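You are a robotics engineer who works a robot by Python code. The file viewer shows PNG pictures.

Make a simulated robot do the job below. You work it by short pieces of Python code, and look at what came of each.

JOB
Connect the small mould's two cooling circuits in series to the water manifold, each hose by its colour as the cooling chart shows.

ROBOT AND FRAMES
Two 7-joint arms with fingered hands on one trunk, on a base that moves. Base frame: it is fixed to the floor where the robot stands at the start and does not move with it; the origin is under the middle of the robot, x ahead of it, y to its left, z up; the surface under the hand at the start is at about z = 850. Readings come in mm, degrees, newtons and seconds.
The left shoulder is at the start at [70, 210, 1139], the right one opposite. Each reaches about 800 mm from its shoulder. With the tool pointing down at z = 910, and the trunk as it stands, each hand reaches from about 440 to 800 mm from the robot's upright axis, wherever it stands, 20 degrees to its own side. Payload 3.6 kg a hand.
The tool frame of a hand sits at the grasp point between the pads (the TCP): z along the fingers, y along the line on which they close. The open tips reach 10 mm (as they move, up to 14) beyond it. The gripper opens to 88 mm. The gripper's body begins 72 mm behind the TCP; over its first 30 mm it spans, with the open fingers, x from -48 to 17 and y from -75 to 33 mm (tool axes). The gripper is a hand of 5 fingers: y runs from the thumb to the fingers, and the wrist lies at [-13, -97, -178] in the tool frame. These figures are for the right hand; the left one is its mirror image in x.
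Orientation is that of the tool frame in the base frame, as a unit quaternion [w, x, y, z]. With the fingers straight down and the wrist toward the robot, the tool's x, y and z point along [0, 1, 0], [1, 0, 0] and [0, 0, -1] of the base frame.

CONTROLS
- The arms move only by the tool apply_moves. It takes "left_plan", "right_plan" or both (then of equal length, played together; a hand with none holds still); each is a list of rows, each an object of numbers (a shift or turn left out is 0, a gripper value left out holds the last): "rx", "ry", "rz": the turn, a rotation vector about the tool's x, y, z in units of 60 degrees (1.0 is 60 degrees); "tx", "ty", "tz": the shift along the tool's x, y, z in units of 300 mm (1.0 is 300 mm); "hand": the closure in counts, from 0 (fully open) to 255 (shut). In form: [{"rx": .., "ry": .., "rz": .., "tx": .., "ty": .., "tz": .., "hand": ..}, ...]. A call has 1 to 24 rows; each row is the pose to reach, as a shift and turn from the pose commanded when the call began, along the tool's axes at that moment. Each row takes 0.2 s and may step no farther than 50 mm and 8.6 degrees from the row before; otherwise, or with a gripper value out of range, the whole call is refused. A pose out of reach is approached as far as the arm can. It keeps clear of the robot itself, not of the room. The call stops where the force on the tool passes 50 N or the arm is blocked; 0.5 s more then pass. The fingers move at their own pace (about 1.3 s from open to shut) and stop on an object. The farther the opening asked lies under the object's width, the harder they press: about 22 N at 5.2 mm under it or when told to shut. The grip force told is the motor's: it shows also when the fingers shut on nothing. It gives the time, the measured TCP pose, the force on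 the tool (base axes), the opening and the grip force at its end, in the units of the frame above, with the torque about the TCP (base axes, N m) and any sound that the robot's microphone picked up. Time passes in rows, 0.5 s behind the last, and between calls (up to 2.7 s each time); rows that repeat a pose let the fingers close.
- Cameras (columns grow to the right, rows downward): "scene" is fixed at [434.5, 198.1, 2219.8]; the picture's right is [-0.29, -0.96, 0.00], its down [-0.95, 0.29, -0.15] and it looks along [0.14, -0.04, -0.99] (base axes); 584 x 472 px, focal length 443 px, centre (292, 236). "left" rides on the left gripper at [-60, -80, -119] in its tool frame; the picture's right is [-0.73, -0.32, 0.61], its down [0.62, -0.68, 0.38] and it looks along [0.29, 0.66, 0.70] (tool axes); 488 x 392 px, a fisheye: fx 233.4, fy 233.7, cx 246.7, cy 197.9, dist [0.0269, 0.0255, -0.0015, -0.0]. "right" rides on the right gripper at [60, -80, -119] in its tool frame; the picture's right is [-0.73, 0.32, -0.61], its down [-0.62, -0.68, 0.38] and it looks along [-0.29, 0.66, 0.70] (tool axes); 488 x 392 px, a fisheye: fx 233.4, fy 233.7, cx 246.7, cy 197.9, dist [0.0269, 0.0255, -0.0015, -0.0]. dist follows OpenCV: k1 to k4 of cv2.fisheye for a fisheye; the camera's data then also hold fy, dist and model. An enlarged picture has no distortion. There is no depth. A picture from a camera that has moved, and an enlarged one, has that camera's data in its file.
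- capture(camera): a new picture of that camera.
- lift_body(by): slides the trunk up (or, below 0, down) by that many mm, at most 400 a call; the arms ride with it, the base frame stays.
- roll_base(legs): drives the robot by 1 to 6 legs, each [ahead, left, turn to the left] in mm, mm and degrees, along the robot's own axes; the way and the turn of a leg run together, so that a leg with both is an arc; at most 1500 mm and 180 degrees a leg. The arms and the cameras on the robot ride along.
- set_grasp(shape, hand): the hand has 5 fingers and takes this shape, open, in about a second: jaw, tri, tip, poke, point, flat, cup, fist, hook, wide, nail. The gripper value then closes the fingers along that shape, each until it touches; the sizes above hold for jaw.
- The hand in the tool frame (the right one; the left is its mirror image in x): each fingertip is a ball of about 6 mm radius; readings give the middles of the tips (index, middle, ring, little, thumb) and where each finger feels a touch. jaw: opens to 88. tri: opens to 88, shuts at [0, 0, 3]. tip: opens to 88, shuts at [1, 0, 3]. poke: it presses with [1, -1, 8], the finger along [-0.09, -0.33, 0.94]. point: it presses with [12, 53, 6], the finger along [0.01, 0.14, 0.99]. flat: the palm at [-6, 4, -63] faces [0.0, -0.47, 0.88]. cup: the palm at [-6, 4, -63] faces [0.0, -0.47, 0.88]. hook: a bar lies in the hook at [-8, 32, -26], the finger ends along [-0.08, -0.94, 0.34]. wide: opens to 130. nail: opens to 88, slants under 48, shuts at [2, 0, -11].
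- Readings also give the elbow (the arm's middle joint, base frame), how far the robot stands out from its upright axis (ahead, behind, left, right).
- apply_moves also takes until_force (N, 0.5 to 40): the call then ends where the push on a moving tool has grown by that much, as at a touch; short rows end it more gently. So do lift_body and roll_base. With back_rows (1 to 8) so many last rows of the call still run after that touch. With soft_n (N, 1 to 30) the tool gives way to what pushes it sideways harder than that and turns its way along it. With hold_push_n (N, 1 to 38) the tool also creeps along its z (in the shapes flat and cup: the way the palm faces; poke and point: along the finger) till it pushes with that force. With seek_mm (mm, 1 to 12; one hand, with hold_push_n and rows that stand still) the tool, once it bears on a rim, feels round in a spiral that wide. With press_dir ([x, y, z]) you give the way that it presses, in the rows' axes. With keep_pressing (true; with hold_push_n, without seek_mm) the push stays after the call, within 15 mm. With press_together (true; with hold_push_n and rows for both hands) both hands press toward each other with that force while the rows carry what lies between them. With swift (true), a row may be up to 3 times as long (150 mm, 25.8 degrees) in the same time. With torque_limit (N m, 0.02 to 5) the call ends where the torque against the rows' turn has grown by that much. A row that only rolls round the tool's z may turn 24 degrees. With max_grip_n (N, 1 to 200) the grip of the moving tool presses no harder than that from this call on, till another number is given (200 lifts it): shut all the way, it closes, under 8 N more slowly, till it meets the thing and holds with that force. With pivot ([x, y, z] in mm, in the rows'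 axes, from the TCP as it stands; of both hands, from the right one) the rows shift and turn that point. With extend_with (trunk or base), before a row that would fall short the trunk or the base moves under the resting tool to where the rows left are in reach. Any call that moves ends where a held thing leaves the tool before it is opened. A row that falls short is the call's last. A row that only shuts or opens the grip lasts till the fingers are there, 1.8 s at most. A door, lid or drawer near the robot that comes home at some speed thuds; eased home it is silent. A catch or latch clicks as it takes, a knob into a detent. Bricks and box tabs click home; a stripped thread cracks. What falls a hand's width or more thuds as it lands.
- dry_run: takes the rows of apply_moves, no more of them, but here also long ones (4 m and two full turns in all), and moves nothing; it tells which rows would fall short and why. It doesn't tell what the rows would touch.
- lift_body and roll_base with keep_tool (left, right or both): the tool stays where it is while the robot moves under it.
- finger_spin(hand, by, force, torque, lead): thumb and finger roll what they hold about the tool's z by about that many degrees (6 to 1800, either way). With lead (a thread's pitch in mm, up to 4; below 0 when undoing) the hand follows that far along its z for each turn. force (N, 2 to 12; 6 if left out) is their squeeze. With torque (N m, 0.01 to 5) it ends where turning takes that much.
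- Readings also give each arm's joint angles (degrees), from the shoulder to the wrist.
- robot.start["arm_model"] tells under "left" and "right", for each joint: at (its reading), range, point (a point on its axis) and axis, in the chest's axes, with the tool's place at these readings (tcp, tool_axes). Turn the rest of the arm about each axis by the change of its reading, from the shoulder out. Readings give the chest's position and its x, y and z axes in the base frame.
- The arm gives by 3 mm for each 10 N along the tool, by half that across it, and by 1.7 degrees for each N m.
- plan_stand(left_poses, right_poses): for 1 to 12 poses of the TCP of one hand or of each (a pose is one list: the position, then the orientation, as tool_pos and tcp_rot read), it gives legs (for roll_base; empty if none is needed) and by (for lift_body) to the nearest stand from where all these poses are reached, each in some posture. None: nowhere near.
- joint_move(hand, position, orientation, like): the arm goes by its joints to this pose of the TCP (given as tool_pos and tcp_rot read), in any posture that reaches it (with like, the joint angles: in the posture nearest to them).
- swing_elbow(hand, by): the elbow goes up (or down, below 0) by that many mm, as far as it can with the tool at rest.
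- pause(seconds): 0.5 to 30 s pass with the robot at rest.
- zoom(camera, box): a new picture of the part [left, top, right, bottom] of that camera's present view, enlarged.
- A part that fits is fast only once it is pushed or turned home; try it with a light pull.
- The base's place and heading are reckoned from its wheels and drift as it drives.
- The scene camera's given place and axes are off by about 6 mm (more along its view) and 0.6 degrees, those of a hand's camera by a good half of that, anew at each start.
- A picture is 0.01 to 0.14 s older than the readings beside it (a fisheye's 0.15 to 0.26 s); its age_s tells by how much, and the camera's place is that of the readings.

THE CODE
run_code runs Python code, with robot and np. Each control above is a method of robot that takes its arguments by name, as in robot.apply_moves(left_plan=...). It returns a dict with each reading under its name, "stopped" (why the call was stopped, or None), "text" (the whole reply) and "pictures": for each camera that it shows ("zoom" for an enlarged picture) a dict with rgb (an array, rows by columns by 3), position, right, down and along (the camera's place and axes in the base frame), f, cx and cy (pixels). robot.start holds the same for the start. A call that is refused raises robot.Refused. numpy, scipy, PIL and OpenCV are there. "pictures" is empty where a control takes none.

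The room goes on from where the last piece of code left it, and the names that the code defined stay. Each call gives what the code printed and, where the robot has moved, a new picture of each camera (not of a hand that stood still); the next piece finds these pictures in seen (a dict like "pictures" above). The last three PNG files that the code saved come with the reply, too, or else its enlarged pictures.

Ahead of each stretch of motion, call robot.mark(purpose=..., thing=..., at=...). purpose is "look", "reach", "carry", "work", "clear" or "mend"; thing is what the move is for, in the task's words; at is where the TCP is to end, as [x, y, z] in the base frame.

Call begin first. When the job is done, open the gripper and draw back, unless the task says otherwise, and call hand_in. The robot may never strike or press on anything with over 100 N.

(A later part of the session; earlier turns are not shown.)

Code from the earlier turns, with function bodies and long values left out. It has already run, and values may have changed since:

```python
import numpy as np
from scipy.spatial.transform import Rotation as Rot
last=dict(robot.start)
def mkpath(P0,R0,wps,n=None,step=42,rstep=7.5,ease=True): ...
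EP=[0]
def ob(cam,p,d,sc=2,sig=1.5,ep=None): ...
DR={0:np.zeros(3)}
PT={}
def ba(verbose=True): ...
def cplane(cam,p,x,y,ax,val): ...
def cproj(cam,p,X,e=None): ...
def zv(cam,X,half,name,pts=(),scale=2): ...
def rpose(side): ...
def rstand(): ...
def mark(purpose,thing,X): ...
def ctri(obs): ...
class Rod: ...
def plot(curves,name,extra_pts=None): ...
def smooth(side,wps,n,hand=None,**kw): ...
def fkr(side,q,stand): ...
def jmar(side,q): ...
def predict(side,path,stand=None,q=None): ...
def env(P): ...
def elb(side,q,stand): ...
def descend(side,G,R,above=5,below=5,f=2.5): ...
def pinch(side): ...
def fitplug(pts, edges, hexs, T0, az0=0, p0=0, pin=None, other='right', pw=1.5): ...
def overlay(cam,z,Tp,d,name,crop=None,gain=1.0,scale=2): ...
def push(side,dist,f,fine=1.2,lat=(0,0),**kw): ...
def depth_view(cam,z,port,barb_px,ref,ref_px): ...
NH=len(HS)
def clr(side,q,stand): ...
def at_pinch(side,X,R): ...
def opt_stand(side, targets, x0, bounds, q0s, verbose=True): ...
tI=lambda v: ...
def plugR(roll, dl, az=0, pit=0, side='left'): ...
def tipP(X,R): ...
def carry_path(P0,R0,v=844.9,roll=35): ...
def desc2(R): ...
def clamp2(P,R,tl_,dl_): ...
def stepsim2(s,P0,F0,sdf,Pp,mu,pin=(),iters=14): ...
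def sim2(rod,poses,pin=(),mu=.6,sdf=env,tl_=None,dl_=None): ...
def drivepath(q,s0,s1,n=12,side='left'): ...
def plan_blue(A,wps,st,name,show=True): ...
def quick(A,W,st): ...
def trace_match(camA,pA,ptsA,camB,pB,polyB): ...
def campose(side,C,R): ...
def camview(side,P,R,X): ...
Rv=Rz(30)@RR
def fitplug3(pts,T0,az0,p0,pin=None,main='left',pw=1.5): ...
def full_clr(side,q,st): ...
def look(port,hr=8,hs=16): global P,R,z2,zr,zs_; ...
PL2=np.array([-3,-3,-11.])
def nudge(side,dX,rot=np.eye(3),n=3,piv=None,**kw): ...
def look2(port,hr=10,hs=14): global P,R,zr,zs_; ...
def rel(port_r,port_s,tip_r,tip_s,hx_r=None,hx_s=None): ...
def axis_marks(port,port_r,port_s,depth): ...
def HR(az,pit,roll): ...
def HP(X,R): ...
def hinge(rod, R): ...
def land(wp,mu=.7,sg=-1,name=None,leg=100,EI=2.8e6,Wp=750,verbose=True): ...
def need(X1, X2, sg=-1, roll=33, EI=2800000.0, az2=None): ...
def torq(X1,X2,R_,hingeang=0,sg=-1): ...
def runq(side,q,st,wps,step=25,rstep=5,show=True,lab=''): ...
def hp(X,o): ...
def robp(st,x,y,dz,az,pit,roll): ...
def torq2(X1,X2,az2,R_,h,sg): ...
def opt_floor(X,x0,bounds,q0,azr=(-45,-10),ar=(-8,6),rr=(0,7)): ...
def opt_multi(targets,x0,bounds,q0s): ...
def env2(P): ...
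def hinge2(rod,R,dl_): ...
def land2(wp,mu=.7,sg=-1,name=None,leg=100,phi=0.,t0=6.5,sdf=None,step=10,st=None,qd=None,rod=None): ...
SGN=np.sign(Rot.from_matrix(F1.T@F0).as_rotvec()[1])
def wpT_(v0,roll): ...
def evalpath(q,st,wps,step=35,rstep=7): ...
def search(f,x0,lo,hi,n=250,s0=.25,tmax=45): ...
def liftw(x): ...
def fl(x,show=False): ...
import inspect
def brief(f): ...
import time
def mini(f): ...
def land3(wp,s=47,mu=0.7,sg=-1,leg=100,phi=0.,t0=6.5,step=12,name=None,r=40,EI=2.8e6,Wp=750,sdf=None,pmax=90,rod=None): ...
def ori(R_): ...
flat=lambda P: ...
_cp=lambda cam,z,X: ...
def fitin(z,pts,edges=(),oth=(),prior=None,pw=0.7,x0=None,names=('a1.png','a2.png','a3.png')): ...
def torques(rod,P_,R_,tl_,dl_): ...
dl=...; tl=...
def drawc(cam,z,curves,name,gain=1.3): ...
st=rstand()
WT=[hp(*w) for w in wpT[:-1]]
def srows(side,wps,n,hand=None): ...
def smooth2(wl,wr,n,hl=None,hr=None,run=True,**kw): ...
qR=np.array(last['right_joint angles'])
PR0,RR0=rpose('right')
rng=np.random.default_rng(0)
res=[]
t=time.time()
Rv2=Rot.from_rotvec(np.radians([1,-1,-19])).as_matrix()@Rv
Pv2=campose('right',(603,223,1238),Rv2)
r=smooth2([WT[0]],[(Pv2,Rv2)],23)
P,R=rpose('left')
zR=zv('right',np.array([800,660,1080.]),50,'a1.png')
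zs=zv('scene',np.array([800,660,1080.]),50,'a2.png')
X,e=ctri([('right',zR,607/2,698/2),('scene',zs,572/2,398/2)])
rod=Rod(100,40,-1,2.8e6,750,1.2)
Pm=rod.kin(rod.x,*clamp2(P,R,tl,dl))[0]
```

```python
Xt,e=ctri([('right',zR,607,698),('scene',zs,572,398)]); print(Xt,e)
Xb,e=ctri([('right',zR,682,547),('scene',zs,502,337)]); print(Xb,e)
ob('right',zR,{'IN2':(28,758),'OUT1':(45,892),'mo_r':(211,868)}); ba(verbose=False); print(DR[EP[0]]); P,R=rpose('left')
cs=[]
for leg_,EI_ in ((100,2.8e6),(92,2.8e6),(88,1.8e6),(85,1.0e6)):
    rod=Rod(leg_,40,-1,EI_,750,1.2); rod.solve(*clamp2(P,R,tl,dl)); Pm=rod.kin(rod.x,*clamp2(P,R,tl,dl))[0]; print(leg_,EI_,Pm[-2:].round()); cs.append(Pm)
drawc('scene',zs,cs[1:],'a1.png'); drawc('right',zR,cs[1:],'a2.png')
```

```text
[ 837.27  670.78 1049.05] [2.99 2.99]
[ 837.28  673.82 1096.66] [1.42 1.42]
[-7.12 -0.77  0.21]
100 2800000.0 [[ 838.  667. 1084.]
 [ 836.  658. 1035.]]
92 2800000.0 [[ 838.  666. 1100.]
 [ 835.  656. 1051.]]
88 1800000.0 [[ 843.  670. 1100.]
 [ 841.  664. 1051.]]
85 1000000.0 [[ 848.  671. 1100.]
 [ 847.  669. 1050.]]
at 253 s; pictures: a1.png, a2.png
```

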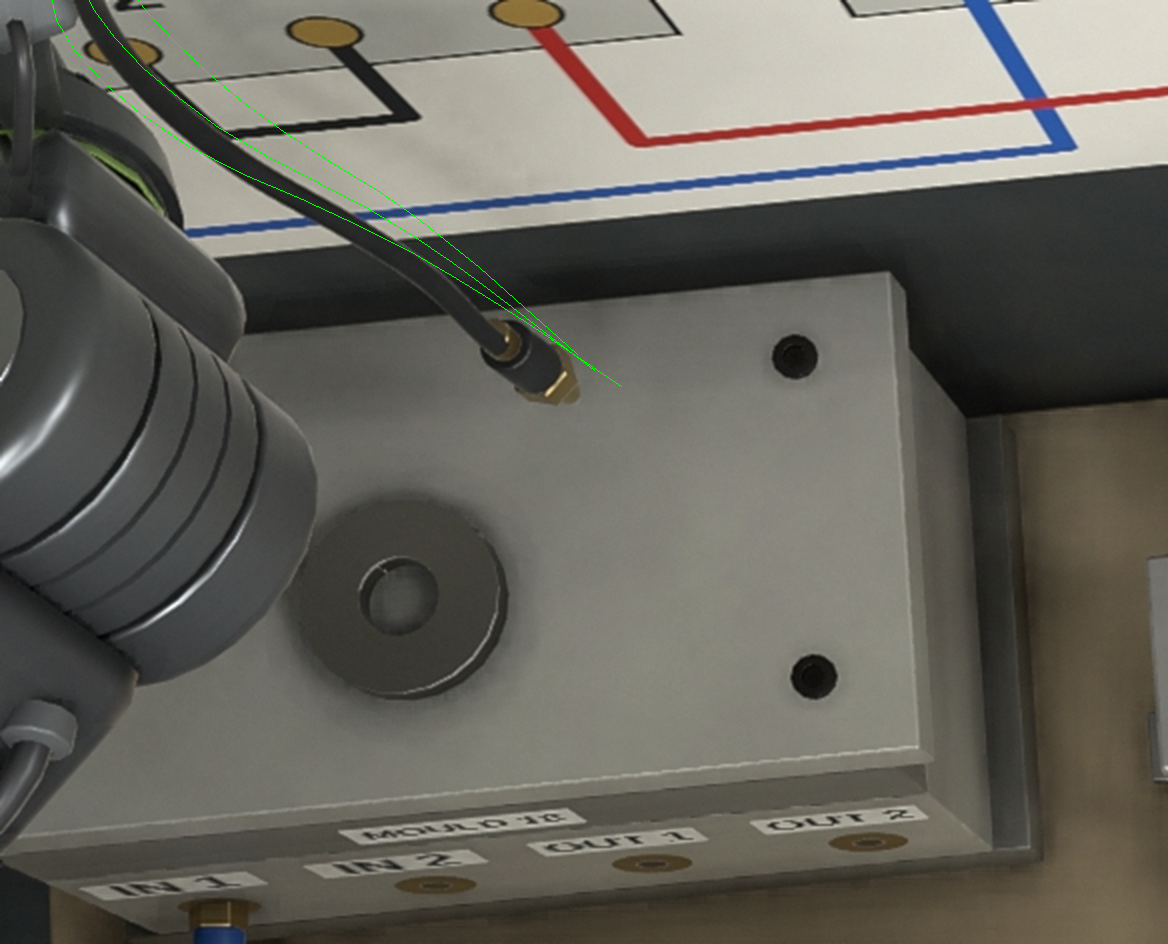

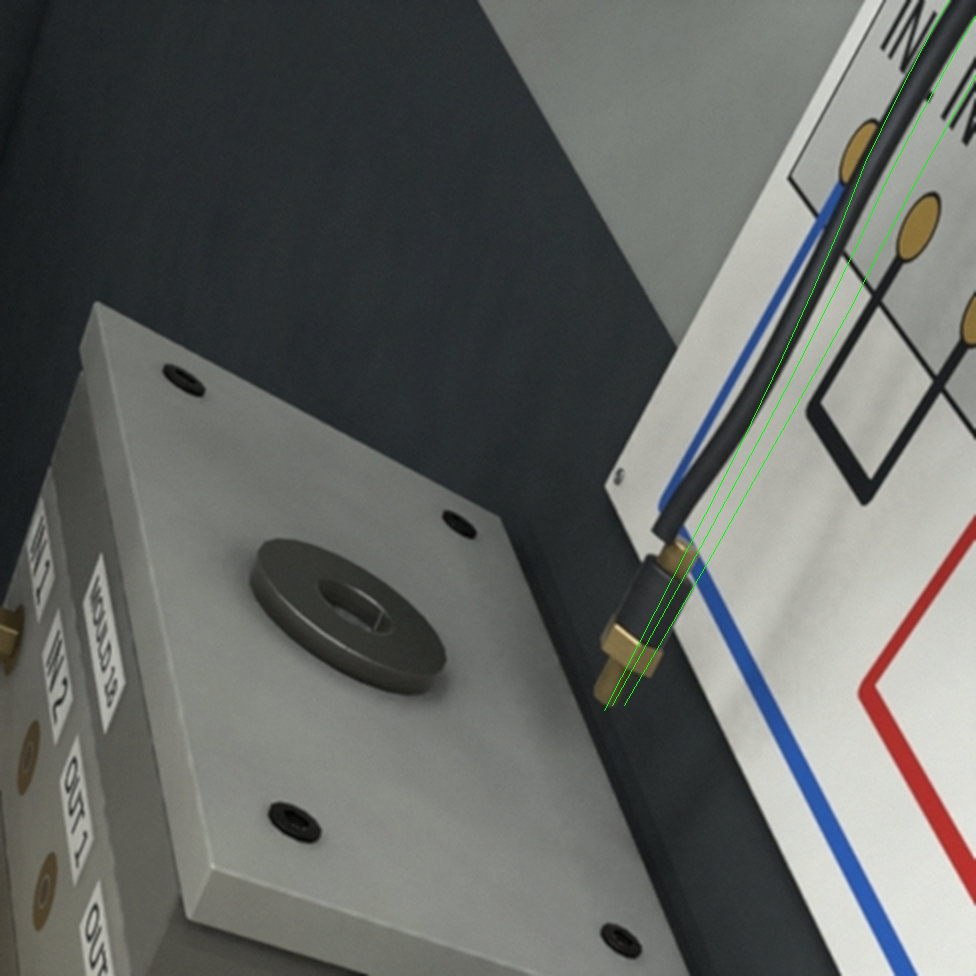

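```python
wpN=[((856,668,1388),(-14,64,5)),((856,668,1338),(-14,64,6)),((840,688,1280),(-12,56,14)),((812,724,1195),(-7,38,26)),((774,758,1105),(-2,16,35)),((727,772,1046),(0,1,38)),((686,774,1013),(0,-6,39)),((681,774,960),(0,-7,39)),((681,774,899),(0,-7,39))]
t=time.time()
for mu in (0.4,0.7,1.0):
    o,rod=land3(wpN,mu=mu,leg=89,EI=2.0e6,step=14,name='a1.png' if mu==0.7 else None)
    print('  tips',[tuple(x[-1][:2].round().astype(int)) for x in o[::6]])
print(time.time()-t)
```

```text
s 47 mu 0.4 t0 6.5 barb [725. 666. 968.] az 0 phi [0. 0. 0. 0. 0. 0. 0. 0. 0.] 0 tq [ 3.9  1.4 -1.5 -0.8  0.7  3.2  4.4  0.7  3.1] 3.6
  tips [(np.int64(834), np.int64(657)), (np.int64(827), np.int64(637)), (np.int64(826), np.int64(635)), (np.int64(827), np.int64(633)), (np.int64(827), np.int64(635)), (np.int64(823), np.int64(645)), (np.int64(791), np.int64(660)), (np.int64(758), np.int64(666))]
s 47 mu 0.7 t0 6.5 barb [ 766.  665. 1007.] az -28 phi [  0.   0.   0.   0.   0.   0.   0.  -9. -49.] -49 tq [ 3.9  1.1 -2.3 -1.8 -0.1  2.6  2.2 -6.4 -6.4] -4.9
  tips [(np.int64(834), np.int64(657)), (np.int64(830), np.int64(645)), (np.int64(829), np.int64(644)), (np.int64(827), np.int64(644)), (np.int64(827), np.int64(645)), (np.int64(825), np.int64(649)), (np.int64(819), np.int64(646)), (np.int64(810), np.int64(641))]
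s 47 mu 1.0 t0 6.5 barb [ 772.  671. 1004.] az -27 phi [  0.   0.   0.   0.   0.   0.   0. -25. -59.] -63 tq [  3.9   1.   -2.6  -2.   -0.2   2.1   1.7 -10.1  -5.8] -6.0
  tips [(np.int64(834), np.int64(657)), (np.int64(831), np.int64(648)), (np.int64(830), np.int64(647)), (np.int64(829), np.int64(647)), (np.int64(828), np.int64(648)), (np.int64(827), np.int64(651)), (np.int64(821), np.int64(649)), (np.int64(817), np.int64(648))]
17.55693817138672
at 253 s; pictures: a1.png
```

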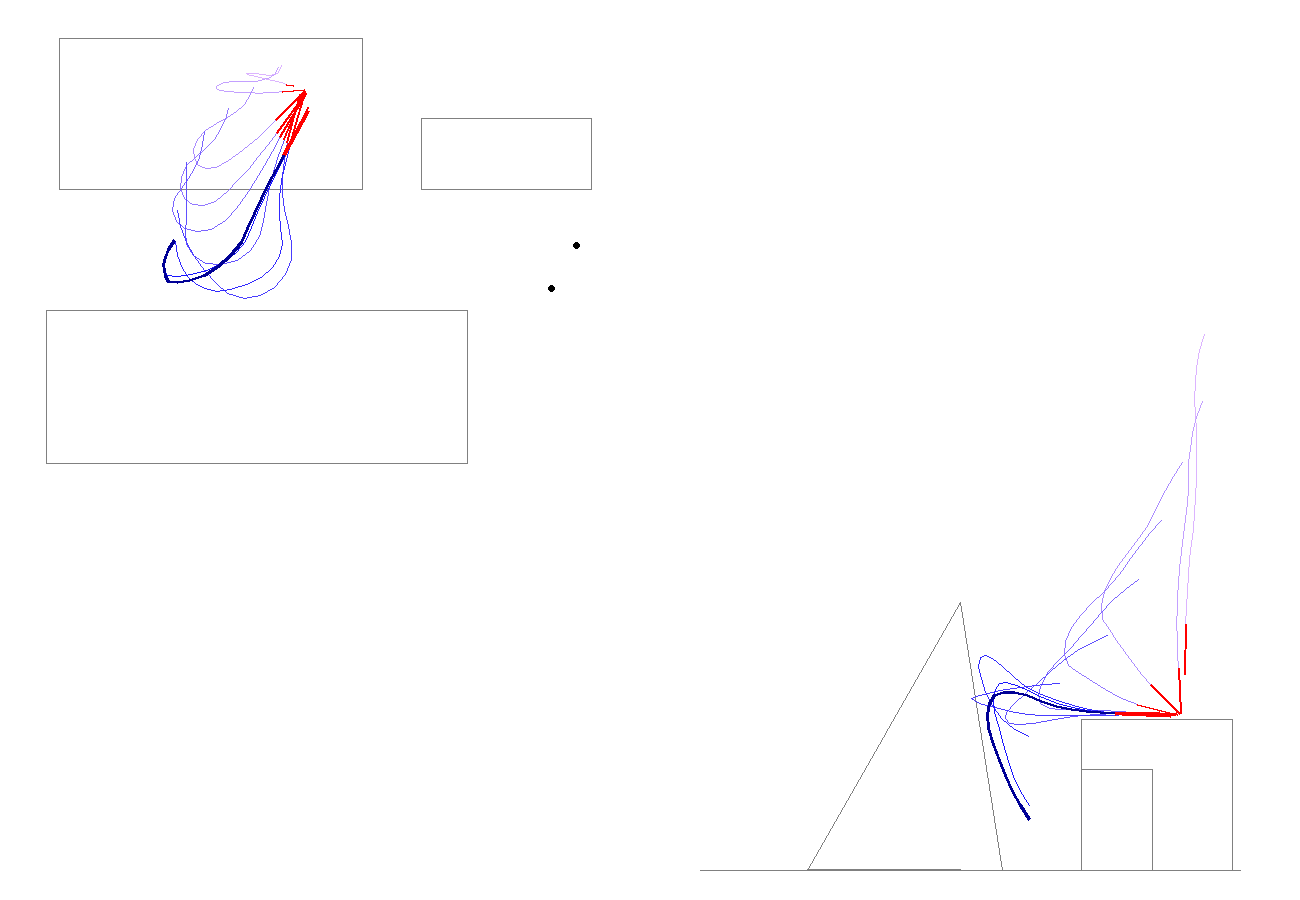

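```python
import copy
class HS:
    """hose + pinch model: friction hinge about tool y, soft yaw"""
    def __init__(s,leg=89,EI=2.0e6,Wp=750,sg=-1,mu=0.7,t0=6.5,ky=0.6,y0=-5,sdf=None,r=40,phi=0.):
        s.rod=Rod(leg,r,sg,EI,Wp,1.2); s.mu=mu; s.t0=t0; s.ky=ky; s.y0=y0; s.phi=phi; s.yaw=y0; s.sdf=sdf or env2; s.out=[]; s.pin=()
    def dl(s):
        a,b=np.radians([s.yaw,s.phi]); return np.array([-np.cos(a)*np.cos(b),np.sin(a),-np.cos(a)*np.sin(b)])
    def cl(s): return clamp2(s.P,s.R,PL2+47*s.dl(),s.dl())
    def start(s,P,R,**kw):
        s.P,s.R=P,R; s.rod.solve(*s.cl(),**kw); s.Pp=s.rod.kin(s.rod.x,*s.cl())[0]
    def tq(s): return torques(s.rod,s.P,s.R,PL2+47*s.dl(),s.dl())
    def step(s,P,R,fixed=False):
        s.P,s.R=P,R
        for k in range(4):
            s.Pp=stepsim2(s.rod,*s.cl(),s.sdf,s.Pp,s.mu,pin=s.pin,iters=12 if k==0 else 5)
            if fixed: break
            t=s.tq(); t_=-t[1]; dy=np.clip(0.6*(s.y0-s.ky*t[2]-s.yaw),-3,3); dphi=0
            if abs(t_)>s.t0: dphi=np.sign(t_)*min(4,(abs(t_)-s.t0)*2+0.5)
            if abs(dy)<0.6 and dphi==0: break
            s.phi+=dphi; s.rod.x[1]+=np.radians(dphi)*SGN; s.yaw+=dy
        s.out.append(s.Pp)
    def run(s,wp,step=14,fixed=False):
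        for P,R in mkpath(s.P,s.R,[hp(*w) for w in wp],step=step,rstep=4,ease=False): s.step(P,R,fixed)
    def d(s): return s.R@s.dl()
    def tip(s): return s.P+s.R@(PL2+47*s.dl())
    def servo(s,X,n=7):
        for i in range(n):
            e=X-s.tip(); s.step(s.P+e*min(1,8/max(np.linalg.norm(e),1e-6)),s.R)
    def insert(s,port):
        # tip kept at the mouth, plug levelled, then pushed in
        d0=s.d(); R0=s.R; dl_=s.dl()
        for t in np.linspace(0,1,6)[1:]:
            d=d0*(1-t)+np.array([1.,0,0])*t; d/=np.linalg.norm(d); v=s.R.T@d
            ph=np.degrees(np.arctan2(-v[2],-v[0])); s.rod.x[1]+=np.radians(ph-s.phi)*SGN; s.phi=ph; s.yaw=np.degrees(np.arcsin(v[1]))
            s.step(HP(port-47*d,s.R),s.R,True)
        for k in (5,10,14,14): s.step(HP(port+[k-47,0,0],s.R),s.R,True)
    def rp(s):
        d=s.d(); e=s.Pp[-1]-s.Pp[-2]
        return f"tilt {np.degrees(np.arccos(d[0])):.0f} (az {np.degrees(np.arctan2(d[1],d[0])):.0f} pit {np.degrees(np.arcsin(d[2])):.0f}) phi {s.phi:.0f} yaw {s.yaw:.0f} free barb {s.Pp[-2].round()} az {np.degrees(np.arctan2(e[1],e[0])):.0f}"
def trial(du,dv,mu=0.7,t0=6.5,roll=39,name=None,**kw):
    h=HS(mu=mu,t0=t0,**kw)
    wp=[((856+du,668+dv,1388),(-14,64,5)),((856+du,668+dv,1338),(-14,64,6)),((840+du,688+dv*0.8,1280),(-12,56,14)),((812+du*0.8,724+dv*0.5,1195),(-7,38,26)),((774+du*0.5,758+dv*0.2,1105),(-2,16,35)),((727,772,1046),(0,1,roll)),((686,774,1013),(0,-6,roll)),((684,776,960),(0,-7,roll))]
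    h.start(*hp(*wp[0])); h.run(wp[1:]); h.servo(PT['IN2']-[3,0,0],9); a=h.rp(); h.insert(PT['IN2']); 
    print(du,dv,'mu',mu,'t0',t0,'|',a,'| after',h.Pp[-2].round())
    if name: plot(h.out[::6]+[h.out[-1]],name)
    return h
t=time.time()
for du,dv in ((0,0),(0,30),(-20,0),(-20,30)): trial(du,dv)
print(time.time()-t)
```

```text
0 0 mu 0.7 t0 6.5 | tilt 31 (az -14 pit -28) phi -25 yaw 3 free barb [ 760.  664. 1006.] az -17 | after [ 756.  664. 1005.]
0 30 mu 0.7 t0 6.5 | tilt 24 (az -9 pit -22) phi -17 yaw 3 free barb [ 764.  683. 1006.] az -5 | after [ 760.  683. 1006.]
-20 0 mu 0.7 t0 6.5 | tilt 17 (az -3 pit -16) phi -9 yaw 3 free barb [ 749.  664. 1005.] az -11 | after [ 746.  665. 1005.]
-20 30 mu 0.7 t0 6.5 | tilt 14 (az -2 pit -14) phi -6 yaw 3 free barb [ 750.  680. 1006.] az -3 | after [ 747.  681. 1006.]
34.043731689453125
at 253 s; pictures: none, as the robot has not moved
```

```python
st=rstand(); q0=np.array(last['left_joint angles'])
WN=[hp(*w) for w in wpN[1:]]
qs=runq('left',q0,st,WN+[hp((700,774.5,899.5),(0,-7,39))]); qI=qs[-1]
for X in ((757,665),(752,685)):
    for az in (0,-10,-20,-30):
        for a,ro in ((6,0),(12,8)):
            Rg=HR(az,a,ro)
            w=[hp((690,780,925),(0,-7,39)),hp((690,770,1030),(0,-3,35)),hp((X[0]-15,X[1]+25,1060),(az,a,ro+8)),hp((X[0],X[1],1008),(az,a,ro))]
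            runq('left',qI,st,w,lab=f'{X} az{az} a{a} r{ro}')
```

```text
Traceback (most recent call last):
  File "code140", line 2, in runq
    st=np.array(st,float);P1,R1=fkr(side,q,st);pc=mkpath(P1,R1,wps,step=step,rstep=rstep,ease=False);qs,cl=predict(side,pc,st,np.array(q,float))
                                                                                                           ~~~~~~~^^^^^^^^^^^^^^^^^^^^^^^^^^^^^^
  File "code60", line 10, in predict
    qs=track(side,q,[(Rb.T@(P-c),Rb.T@R) for P,R in path]);return qs,[round(float(clr(side,x,s))) for x in qs]
                                                                                  ~~~^^^^^^^^^^
  File "code89", line 8, in clr
    X,r,_,_=spheres(side,q,stand);return min((OB['card'](X)-r).min(),(OB['mould'](X)-r)[4:].min(),(OB['manif'](X)-r)[4:].min())
            ~~~~~~~^^^^^^^^^^^^^^
  File "code8", line 29, in spheres
    h=HS[:,:3].copy()
      ~~^^^^^^
TypeError: type 'HS' is not subscriptable
at 253 s; pictures: none, as the robot has not moved
```

```python
import linecache,re
HoseSim=HS
keys=[k for k in linecache.cache if k.startswith('code')]
print(len(keys))
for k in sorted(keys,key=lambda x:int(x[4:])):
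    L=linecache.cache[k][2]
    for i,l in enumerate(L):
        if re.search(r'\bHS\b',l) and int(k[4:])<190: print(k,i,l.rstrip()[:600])
```

```text
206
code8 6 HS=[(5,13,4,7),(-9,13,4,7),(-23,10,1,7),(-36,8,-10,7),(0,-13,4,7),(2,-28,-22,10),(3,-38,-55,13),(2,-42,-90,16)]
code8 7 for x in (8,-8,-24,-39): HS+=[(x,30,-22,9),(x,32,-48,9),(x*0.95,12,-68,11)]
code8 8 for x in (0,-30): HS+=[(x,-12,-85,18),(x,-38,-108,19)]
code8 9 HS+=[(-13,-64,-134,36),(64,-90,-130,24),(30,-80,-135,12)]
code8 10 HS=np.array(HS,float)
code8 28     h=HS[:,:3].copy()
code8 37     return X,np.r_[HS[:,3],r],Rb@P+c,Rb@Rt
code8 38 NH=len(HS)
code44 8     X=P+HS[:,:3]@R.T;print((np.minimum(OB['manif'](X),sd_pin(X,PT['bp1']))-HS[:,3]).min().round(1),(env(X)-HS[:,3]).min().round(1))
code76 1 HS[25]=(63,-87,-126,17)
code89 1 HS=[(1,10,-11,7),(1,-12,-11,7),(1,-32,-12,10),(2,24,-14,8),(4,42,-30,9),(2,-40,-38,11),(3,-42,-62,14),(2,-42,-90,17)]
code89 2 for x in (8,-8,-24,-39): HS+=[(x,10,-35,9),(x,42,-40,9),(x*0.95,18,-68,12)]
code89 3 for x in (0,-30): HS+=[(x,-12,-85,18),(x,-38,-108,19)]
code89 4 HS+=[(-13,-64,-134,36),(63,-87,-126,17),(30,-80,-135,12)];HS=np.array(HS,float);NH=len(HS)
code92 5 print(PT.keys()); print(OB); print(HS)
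at 253 s; pictures: none, as the robot has not moved
```

```python
L=linecache.cache['code89'][2]; exec(''.join(L[1:5])); print(HS.shape,NH)
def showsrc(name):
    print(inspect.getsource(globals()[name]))
exec(inspect.getsource(trial).replace('h=HS(','h=HoseSim('))
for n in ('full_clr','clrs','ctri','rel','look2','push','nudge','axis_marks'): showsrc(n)
qs=runq('left',q0,st,WN+[hp((700,774.5,899.5),(0,-7,39))]); qI=qs[-1]
for X in ((757,665),(752,685)):
    for az in (0,-10,-20,-30):
        for a,ro in ((6,0),(12,8)):
            w=[hp((690,780,925),(0,-7,39)),hp((690,770,1030),(0,-3,35)),hp((X[0]-15,X[1]+25,1060),(az,a,ro+8)),hp((X[0],X[1],1008),(az,a,ro))]
            runq('left',qI,st,w,lab=f'{X} az{az} a{a} r{ro}')
```

```text
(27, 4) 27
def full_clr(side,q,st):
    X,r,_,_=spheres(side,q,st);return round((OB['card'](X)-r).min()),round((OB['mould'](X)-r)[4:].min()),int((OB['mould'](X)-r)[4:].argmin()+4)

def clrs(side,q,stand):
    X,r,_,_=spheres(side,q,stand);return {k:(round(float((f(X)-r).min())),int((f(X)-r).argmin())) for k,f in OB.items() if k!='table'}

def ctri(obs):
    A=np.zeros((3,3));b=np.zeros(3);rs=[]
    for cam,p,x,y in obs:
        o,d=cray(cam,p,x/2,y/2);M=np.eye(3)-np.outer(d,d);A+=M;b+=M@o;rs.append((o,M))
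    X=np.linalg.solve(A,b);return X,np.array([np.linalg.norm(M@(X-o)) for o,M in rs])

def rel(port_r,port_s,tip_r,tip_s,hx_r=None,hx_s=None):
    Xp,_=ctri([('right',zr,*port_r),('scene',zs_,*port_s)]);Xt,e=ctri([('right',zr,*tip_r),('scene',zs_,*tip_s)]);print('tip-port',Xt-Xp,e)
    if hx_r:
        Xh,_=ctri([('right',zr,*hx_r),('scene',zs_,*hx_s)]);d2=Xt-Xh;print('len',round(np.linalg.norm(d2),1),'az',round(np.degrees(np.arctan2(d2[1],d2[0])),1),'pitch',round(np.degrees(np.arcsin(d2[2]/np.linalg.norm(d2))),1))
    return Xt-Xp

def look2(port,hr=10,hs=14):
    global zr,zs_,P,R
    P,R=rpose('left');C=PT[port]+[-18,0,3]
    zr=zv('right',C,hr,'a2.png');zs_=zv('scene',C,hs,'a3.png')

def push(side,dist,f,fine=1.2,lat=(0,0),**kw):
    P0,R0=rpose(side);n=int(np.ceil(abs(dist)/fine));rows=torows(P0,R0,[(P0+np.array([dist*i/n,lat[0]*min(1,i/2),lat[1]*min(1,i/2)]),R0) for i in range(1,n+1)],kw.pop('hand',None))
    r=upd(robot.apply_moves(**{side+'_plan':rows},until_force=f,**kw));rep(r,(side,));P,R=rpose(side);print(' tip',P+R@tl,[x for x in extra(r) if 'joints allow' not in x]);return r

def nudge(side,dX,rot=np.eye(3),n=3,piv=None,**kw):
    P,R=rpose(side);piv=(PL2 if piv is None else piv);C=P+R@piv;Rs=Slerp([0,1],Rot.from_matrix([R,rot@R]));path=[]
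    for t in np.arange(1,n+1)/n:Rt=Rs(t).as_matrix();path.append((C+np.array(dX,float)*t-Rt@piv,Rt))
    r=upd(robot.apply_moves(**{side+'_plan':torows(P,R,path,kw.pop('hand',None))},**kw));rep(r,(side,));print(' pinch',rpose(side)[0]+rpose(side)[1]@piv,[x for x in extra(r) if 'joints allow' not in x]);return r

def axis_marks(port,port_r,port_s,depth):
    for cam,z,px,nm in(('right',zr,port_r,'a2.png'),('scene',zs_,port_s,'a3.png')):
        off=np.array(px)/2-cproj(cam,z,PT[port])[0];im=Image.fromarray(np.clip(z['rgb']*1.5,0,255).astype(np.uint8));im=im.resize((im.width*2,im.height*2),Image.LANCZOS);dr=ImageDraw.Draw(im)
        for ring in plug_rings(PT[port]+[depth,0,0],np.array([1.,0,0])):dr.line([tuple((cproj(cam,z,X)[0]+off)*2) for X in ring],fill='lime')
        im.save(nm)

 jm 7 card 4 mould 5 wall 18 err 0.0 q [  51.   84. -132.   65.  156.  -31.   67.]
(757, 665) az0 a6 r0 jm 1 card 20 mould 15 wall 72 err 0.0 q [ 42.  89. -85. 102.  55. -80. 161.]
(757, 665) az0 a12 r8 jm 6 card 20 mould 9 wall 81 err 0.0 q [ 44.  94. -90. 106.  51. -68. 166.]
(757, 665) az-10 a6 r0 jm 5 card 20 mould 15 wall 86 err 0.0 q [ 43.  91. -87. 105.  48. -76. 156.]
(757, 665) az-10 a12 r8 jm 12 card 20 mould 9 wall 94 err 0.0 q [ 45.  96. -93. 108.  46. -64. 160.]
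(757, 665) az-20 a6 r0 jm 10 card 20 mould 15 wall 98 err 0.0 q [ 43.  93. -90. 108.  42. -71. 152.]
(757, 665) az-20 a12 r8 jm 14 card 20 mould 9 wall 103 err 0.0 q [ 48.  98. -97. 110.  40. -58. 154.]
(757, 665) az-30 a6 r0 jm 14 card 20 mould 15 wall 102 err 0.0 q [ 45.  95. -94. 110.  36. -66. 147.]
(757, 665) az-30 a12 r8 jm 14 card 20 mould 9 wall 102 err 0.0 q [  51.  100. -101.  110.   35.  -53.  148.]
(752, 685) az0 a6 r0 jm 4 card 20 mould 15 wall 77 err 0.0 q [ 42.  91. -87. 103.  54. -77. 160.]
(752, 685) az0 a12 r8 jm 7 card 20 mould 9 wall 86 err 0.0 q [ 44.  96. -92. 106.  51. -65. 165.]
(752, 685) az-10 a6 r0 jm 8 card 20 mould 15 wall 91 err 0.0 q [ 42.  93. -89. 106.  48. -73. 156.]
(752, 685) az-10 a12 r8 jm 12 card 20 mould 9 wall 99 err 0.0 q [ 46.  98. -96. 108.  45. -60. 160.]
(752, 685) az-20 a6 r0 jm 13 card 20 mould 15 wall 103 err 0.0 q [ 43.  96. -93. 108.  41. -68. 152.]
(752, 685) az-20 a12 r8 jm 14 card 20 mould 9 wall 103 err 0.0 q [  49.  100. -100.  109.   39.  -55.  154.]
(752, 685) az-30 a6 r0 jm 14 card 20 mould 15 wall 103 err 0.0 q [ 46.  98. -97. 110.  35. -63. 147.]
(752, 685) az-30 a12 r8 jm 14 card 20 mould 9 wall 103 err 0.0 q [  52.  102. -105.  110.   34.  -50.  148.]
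at 253 s; pictures: none, as the robot has not moved
```

```python
du,dv=-3,12
wpX=[((856+du,668+dv,1338),(-14,64,6)),((840+du,688+dv*0.8,1280),(-12,56,14)),((812+du*0.8,724+dv*0.5,1195),(-7,38,26)),((774+du*0.5,758+dv*0.2,1105),(-2,16,35)),((727,772,1046),(0,1,38)),((686,774,1013),(0,-6,39)),((684,776,960),(0,-7,39))]
WX=[hp(*w) for w in wpX]
mark('carry','black hose to IN 2',WX[2][0])
r=smooth('left',WX[:3],20)
print(last['left_fingertips'],r.get('left_touch'))
P,R=rpose('left')
zR=zv('right',np.array([780,680,1060.]),50,'a1.png'); zs=zv('scene',np.array([780,680,1060.]),50,'a2.png')
```

```text
t 258.2 stopped None stand [ 188.61  406.62  -40.47 1392.4 ]
left P [ 820.36  728.12 1185.1 ] F [ 0.2   0.55 -0.9 ] w 2.9 g 6.7 q [60.4, 127.6, -89.8, 112.8, 58.6, -34.1, 138.3]
 room [ 812.03  728.52 1185.1 ] ['left_touch: [[-3.9, 1.9, -11.7], -, -, -, [-3.3, -5.6, -13.3]]', "left joints allow a turn about the tool's z of: [160.0, -110.0]"]
[[-4.6, 4.6, -10.0], [7.0, -3.0, -49.0], [21.9, -4.0, -55.0], [30.5, -4.6, -59.4], [-2.2, -10.2, -11.9]] [[-3.9, 1.9, -11.7], None, None, None, [-3.3, -5.6, -13.3]]
at 258 s; pictures: scene, left, a1.png, a2.png
```

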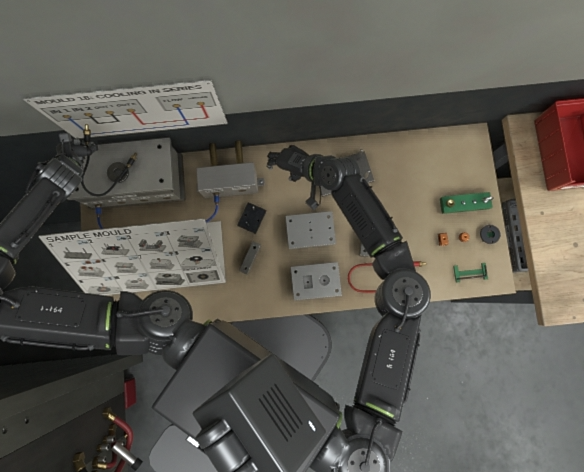

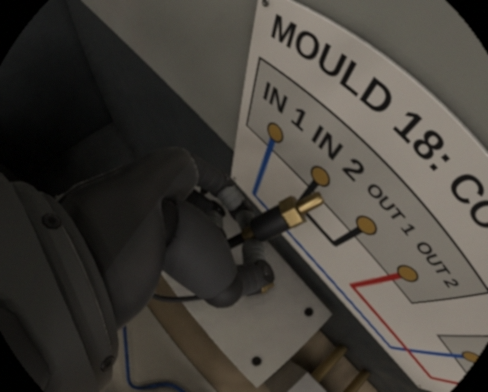

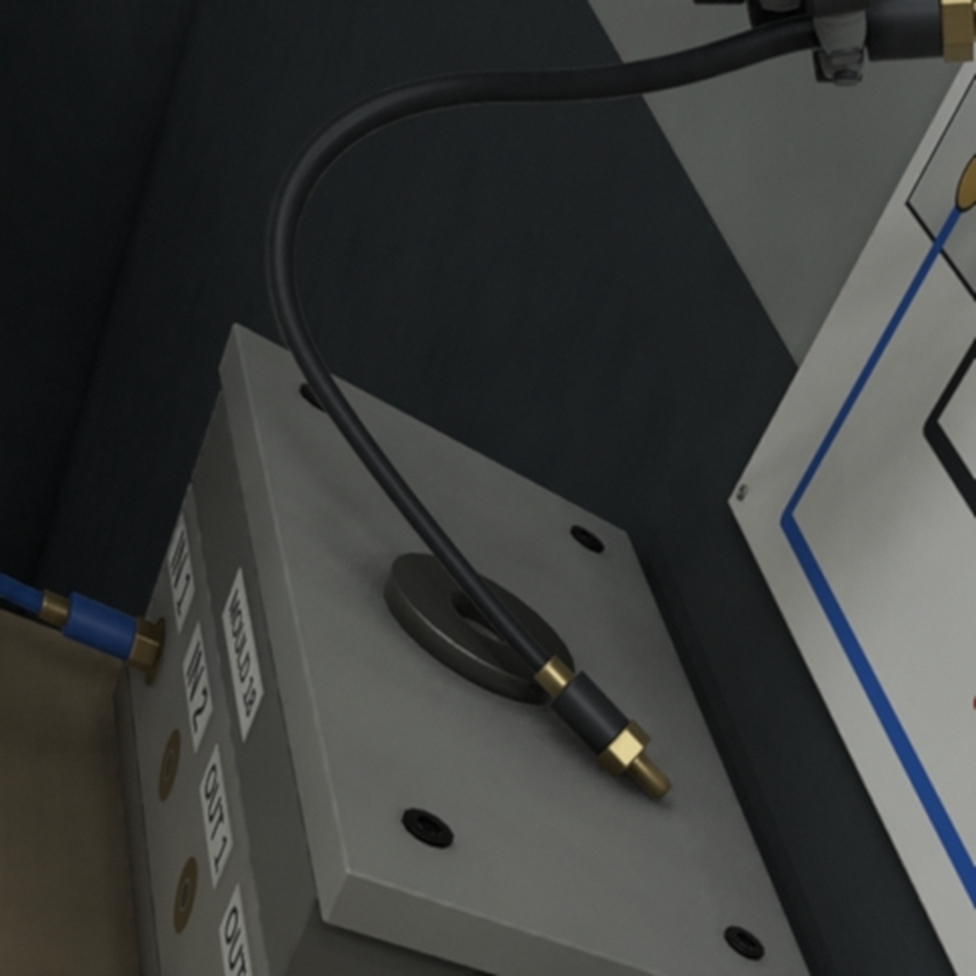

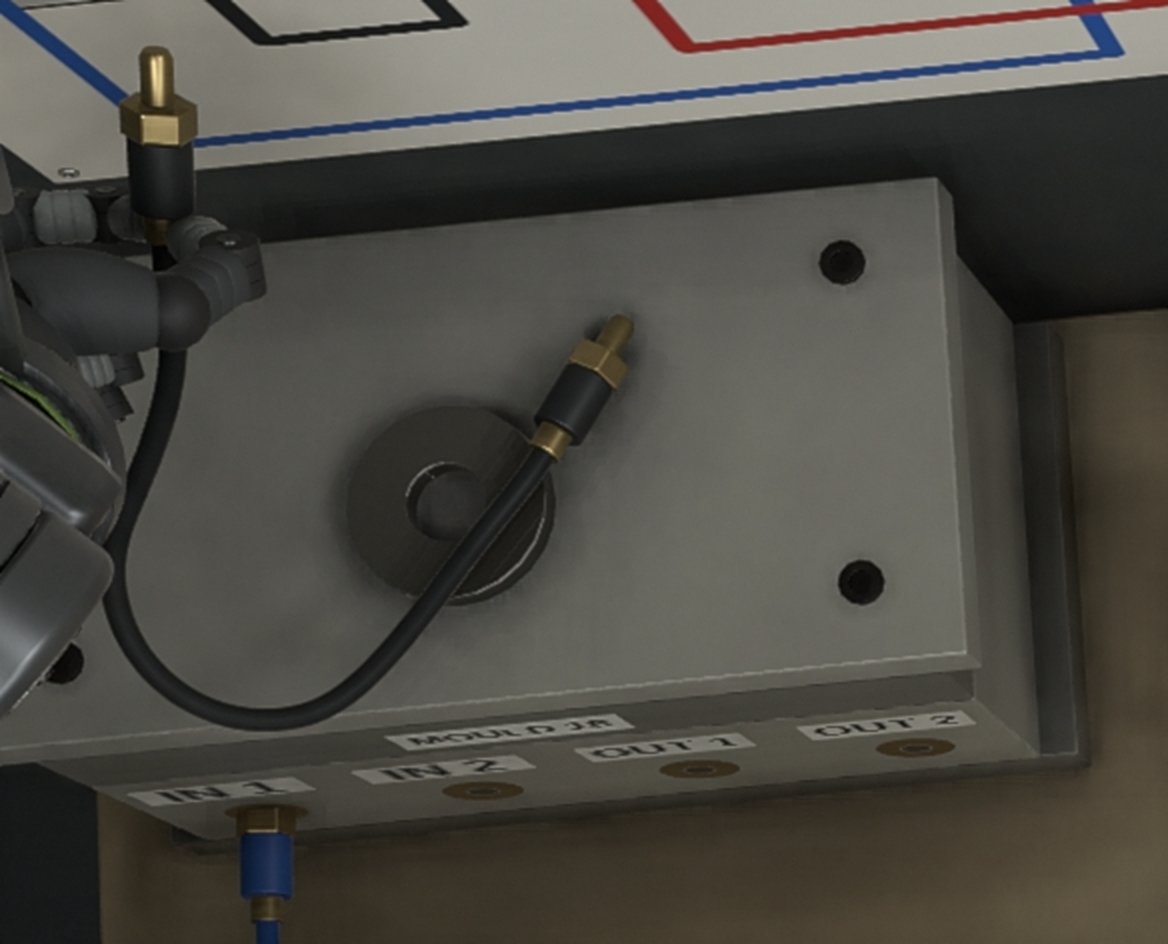

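```python
Xt,e=ctri([('right',zR,662,790),('scene',zs,623,322)]); print(Xt,e)
Xb,e=ctri([('right',zR,545,668),('scene',zs,543,453)]); print(Xb,e)
def mk(mu,t0=6.5,EI=2.0e6,leg=89,off=(0,0)):
    h=HoseSim(mu=mu,t0=t0,EI=EI,leg=leg)
    o=np.array([off[0],off[1],0])
    h.start(*hp(np.array([853,680,1388])+o,(-14,64,5))); h.run([(np.array(wpX[0][0])+o,wpX[0][1]),(np.array(wpX[1][0])+o*0.7,wpX[1][1]),(P+R@PL2,wpX[2][1])]); return h
h=mk(0.7,off=(14,14)); print(h.Pp[-2:].round(),h.rp())
drawc('scene',zs,[h.Pp],'a1.png'); drawc('right',zR,[h.Pp],'a2.png')
for mu in (0.5,0.8,1.1):
    g=copy.deepcopy(h); g.mu=mu; g.run(wpX[3:]); a0=g.rp(); g.servo(PT['IN2']-[3,0,0],9); a=g.rp(); g.insert(PT['IN2']); print(mu,a0,'\n   ',a,'| after',g.Pp[-2].round())
```

```text
[ 844.06  684.94 1007.78] [0.2 0.2]
[ 802.29  706.75 1019.23] [0.2 0.2]
[[ 794.  693. 1014.]
 [ 838.  670. 1006.]] tilt 43 (az -16 pit 41) phi 0 yaw -7 free barb [ 794.  693. 1014.] az -28
0.5 tilt 10 (az 3 pit -9) phi 0 yaw 4 free barb [ 765.  680. 1005.] az 0 
    tilt 19 (az -5 pit -18) phi -12 yaw 3 free barb [ 759.  677. 1006.] az -7 | after [ 755.  676. 1006.]
0.8 tilt 24 (az -8 pit -22) phi -17 yaw 4 free barb [ 774.  682. 1006.] az -6 
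    tilt 36 (az -19 pit -31) phi -30 yaw 3 free barb [ 770.  682. 1006.] az -11 | after [ 767.  681. 1006.]
1.1 tilt 54 (az -39 pit -42) phi -49 yaw 0 free barb [ 778.  689. 1008.] az -16 
    tilt 54 (az -39 pit -42) phi -49 yaw 0 free barb [ 777.  692. 1007.] az -20 | after [ 775.  691. 1005.]
at 258 s; pictures: a1.png, a2.png
```

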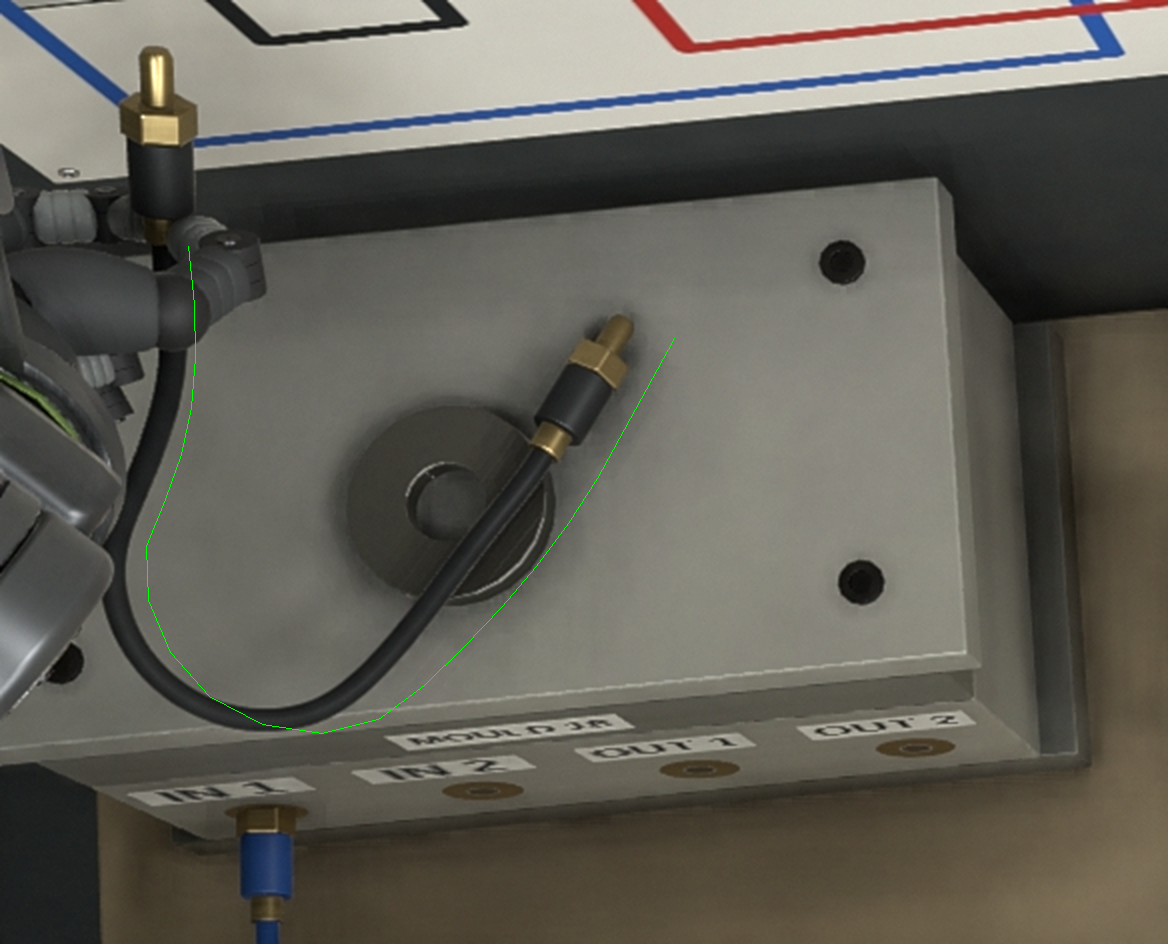

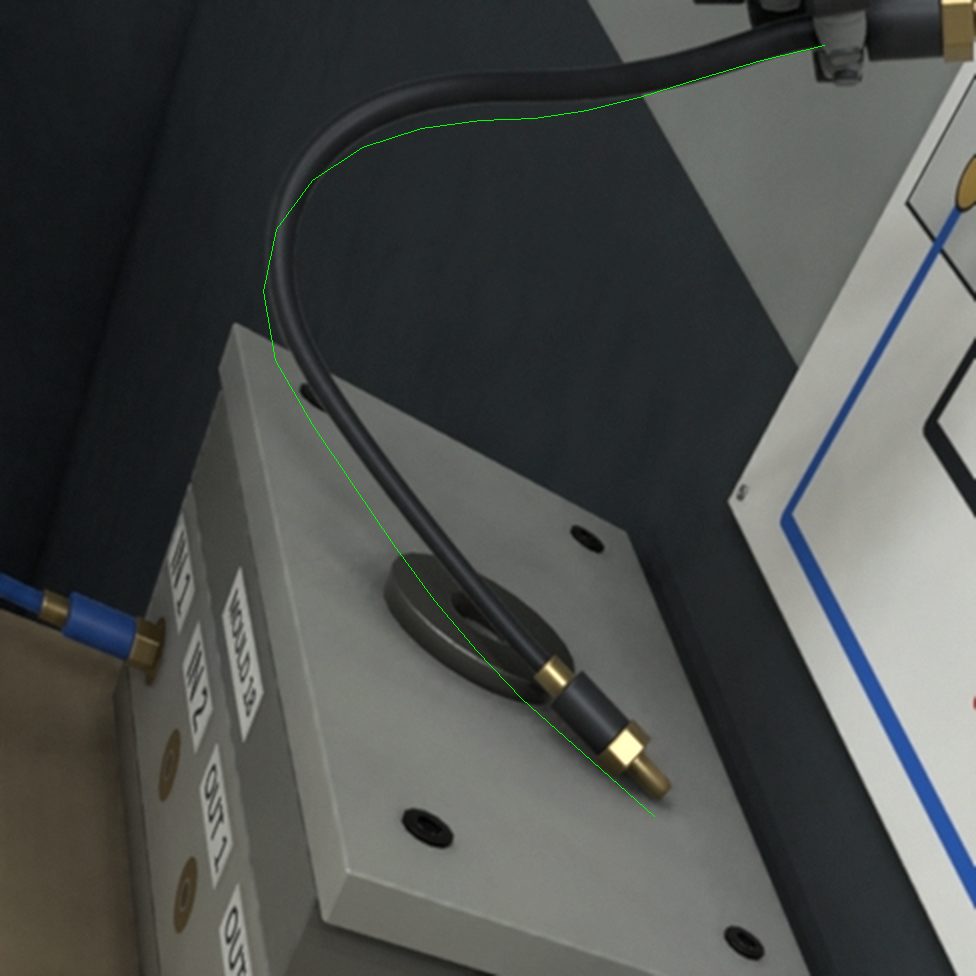

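```python
h=mk(0.9,off=(19,28)); print(h.Pp[-2:].round(),h.rp())
wpY=[((772,730,1108),(-4,18,32)),((722,738,1050),(-2,3,36)),((680,756,1020),(0,-6,39))]
for mu in (0.5,0.8,1.1):
    g=copy.deepcopy(h); g.mu=mu; g.run(wpY); a00=g.rp(); g.run([((680,774,965),(0,-7,39))]); a0=g.rp(); g.servo(PT['IN2']-[3,0,0],9); a=g.rp(); g.insert(PT['IN2']); print(mu,a00,'\n   ',a0,'\n   ',a,'| after',g.Pp[-2].round())
q0=np.array(last['left_joint angles']); st=rstand()
qs=runq('left',q0,st,[hp(*w) for w in wpY]); qs=runq('left',qs[-1],st,[hp((680,774,965),(0,-7,39))]);  qs=runq('left',qs[-1],st,[hp((686,780,915),(0,-7,39))])
```

```text
[[ 799.  699. 1017.]
 [ 846.  687. 1006.]] tilt 43 (az -16 pit 41) phi 0 yaw -7 free barb [ 799.  699. 1017.] az -15
0.5 tilt 8 (az 2 pit -8) phi 0 yaw 3 free barb [ 774.  679. 1007.] az 15 
    tilt 10 (az 3 pit -9) phi 0 yaw 4 free barb [ 765.  682. 1007.] az 7 
    tilt 12 (az 1 pit -12) phi -3 yaw 3 free barb [ 758.  682. 1006.] az 0 | after [ 754.  683. 1006.]
0.8 tilt 10 (az 4 pit -9) phi 0 yaw 5 free barb [ 785.  685. 1007.] az 13 
    tilt 29 (az -12 pit -26) phi -22 yaw 4 free barb [ 778.  693. 1007.] az -1 
    tilt 31 (az -15 pit -28) phi -25 yaw 3 free barb [ 773.  693. 1007.] az -7 | after [ 769.  692. 1006.]
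1.1 tilt 11 (az 5 pit -10) phi 0 yaw 6 free barb [ 788.  685. 1007.] az 10 
    tilt 58 (az -43 pit -43) phi -52 yaw -0 free barb [ 782.  700. 1008.] az -12 
    tilt 58 (az -43 pit -43) phi -52 yaw -0 free barb [ 782.  704. 1007.] az -17 | after [ 778.  702. 1006.]
 jm 21 card 25 mould 26 wall 68 err 0.0 q [  54.  112. -109.   94.  110.  -43.   98.]
 jm 24 card 20 mould 32 wall 114 err 0.0 q [  58.  103. -123.   83.  122.  -36.   88.]
 jm 9 card 15 mould 20 wall 108 err 0.0 q [  60.   90. -138.   71.  146.  -30.   72.]
at 258 s; pictures: none, as the robot has not moved
```

```python
WY=[hp(*w) for w in wpY]
mark('carry','black hose to IN 2',WY[2][0])
r=smooth('left',WY,16)
print(last['left_fingertips'],r.get('left_touch'))
P,R=rpose('left')
zR=zv('right',np.array([720,700,1000.]),45,'a1.png'); zs=zv('scene',np.array([740,700,1020.]),50,'a2.png')
zl=zv('left',P+R@(PL2+[-15,0,0]),60,'a3.png')
```

```text
t 262.1 stopped None stand [ 188.55  406.91  -40.47 1390.1 ]
left P [ 685.74  752.41 1008.6 ] F [-0.65  0.18 -0.3 ] w 2.9 g 6.9 q [54.7, 112.5, -109.6, 93.9, 110.1, -43.2, 98.1]
 room [ 677.33  752.31 1008.6 ] ['left_touch: [[-3.7, 2.4, -11.2], -, -, -, [-2.3, -6.4, -12.3]]', "left joints allow a turn about the tool's z of: [130.0, -50.0]"]
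[[-4.6, 4.6, -10.0], [7.0, -3.0, -49.0], [21.9, -4.0, -55.0], [30.5, -4.6, -59.4], [-2.2, -10.2, -11.9]] [[-3.7, 2.4, -11.2], None, None, None, [-2.3, -6.4, -12.3]]
at 262 s; pictures: scene, left, a1.png, a2.png, a3.png
```

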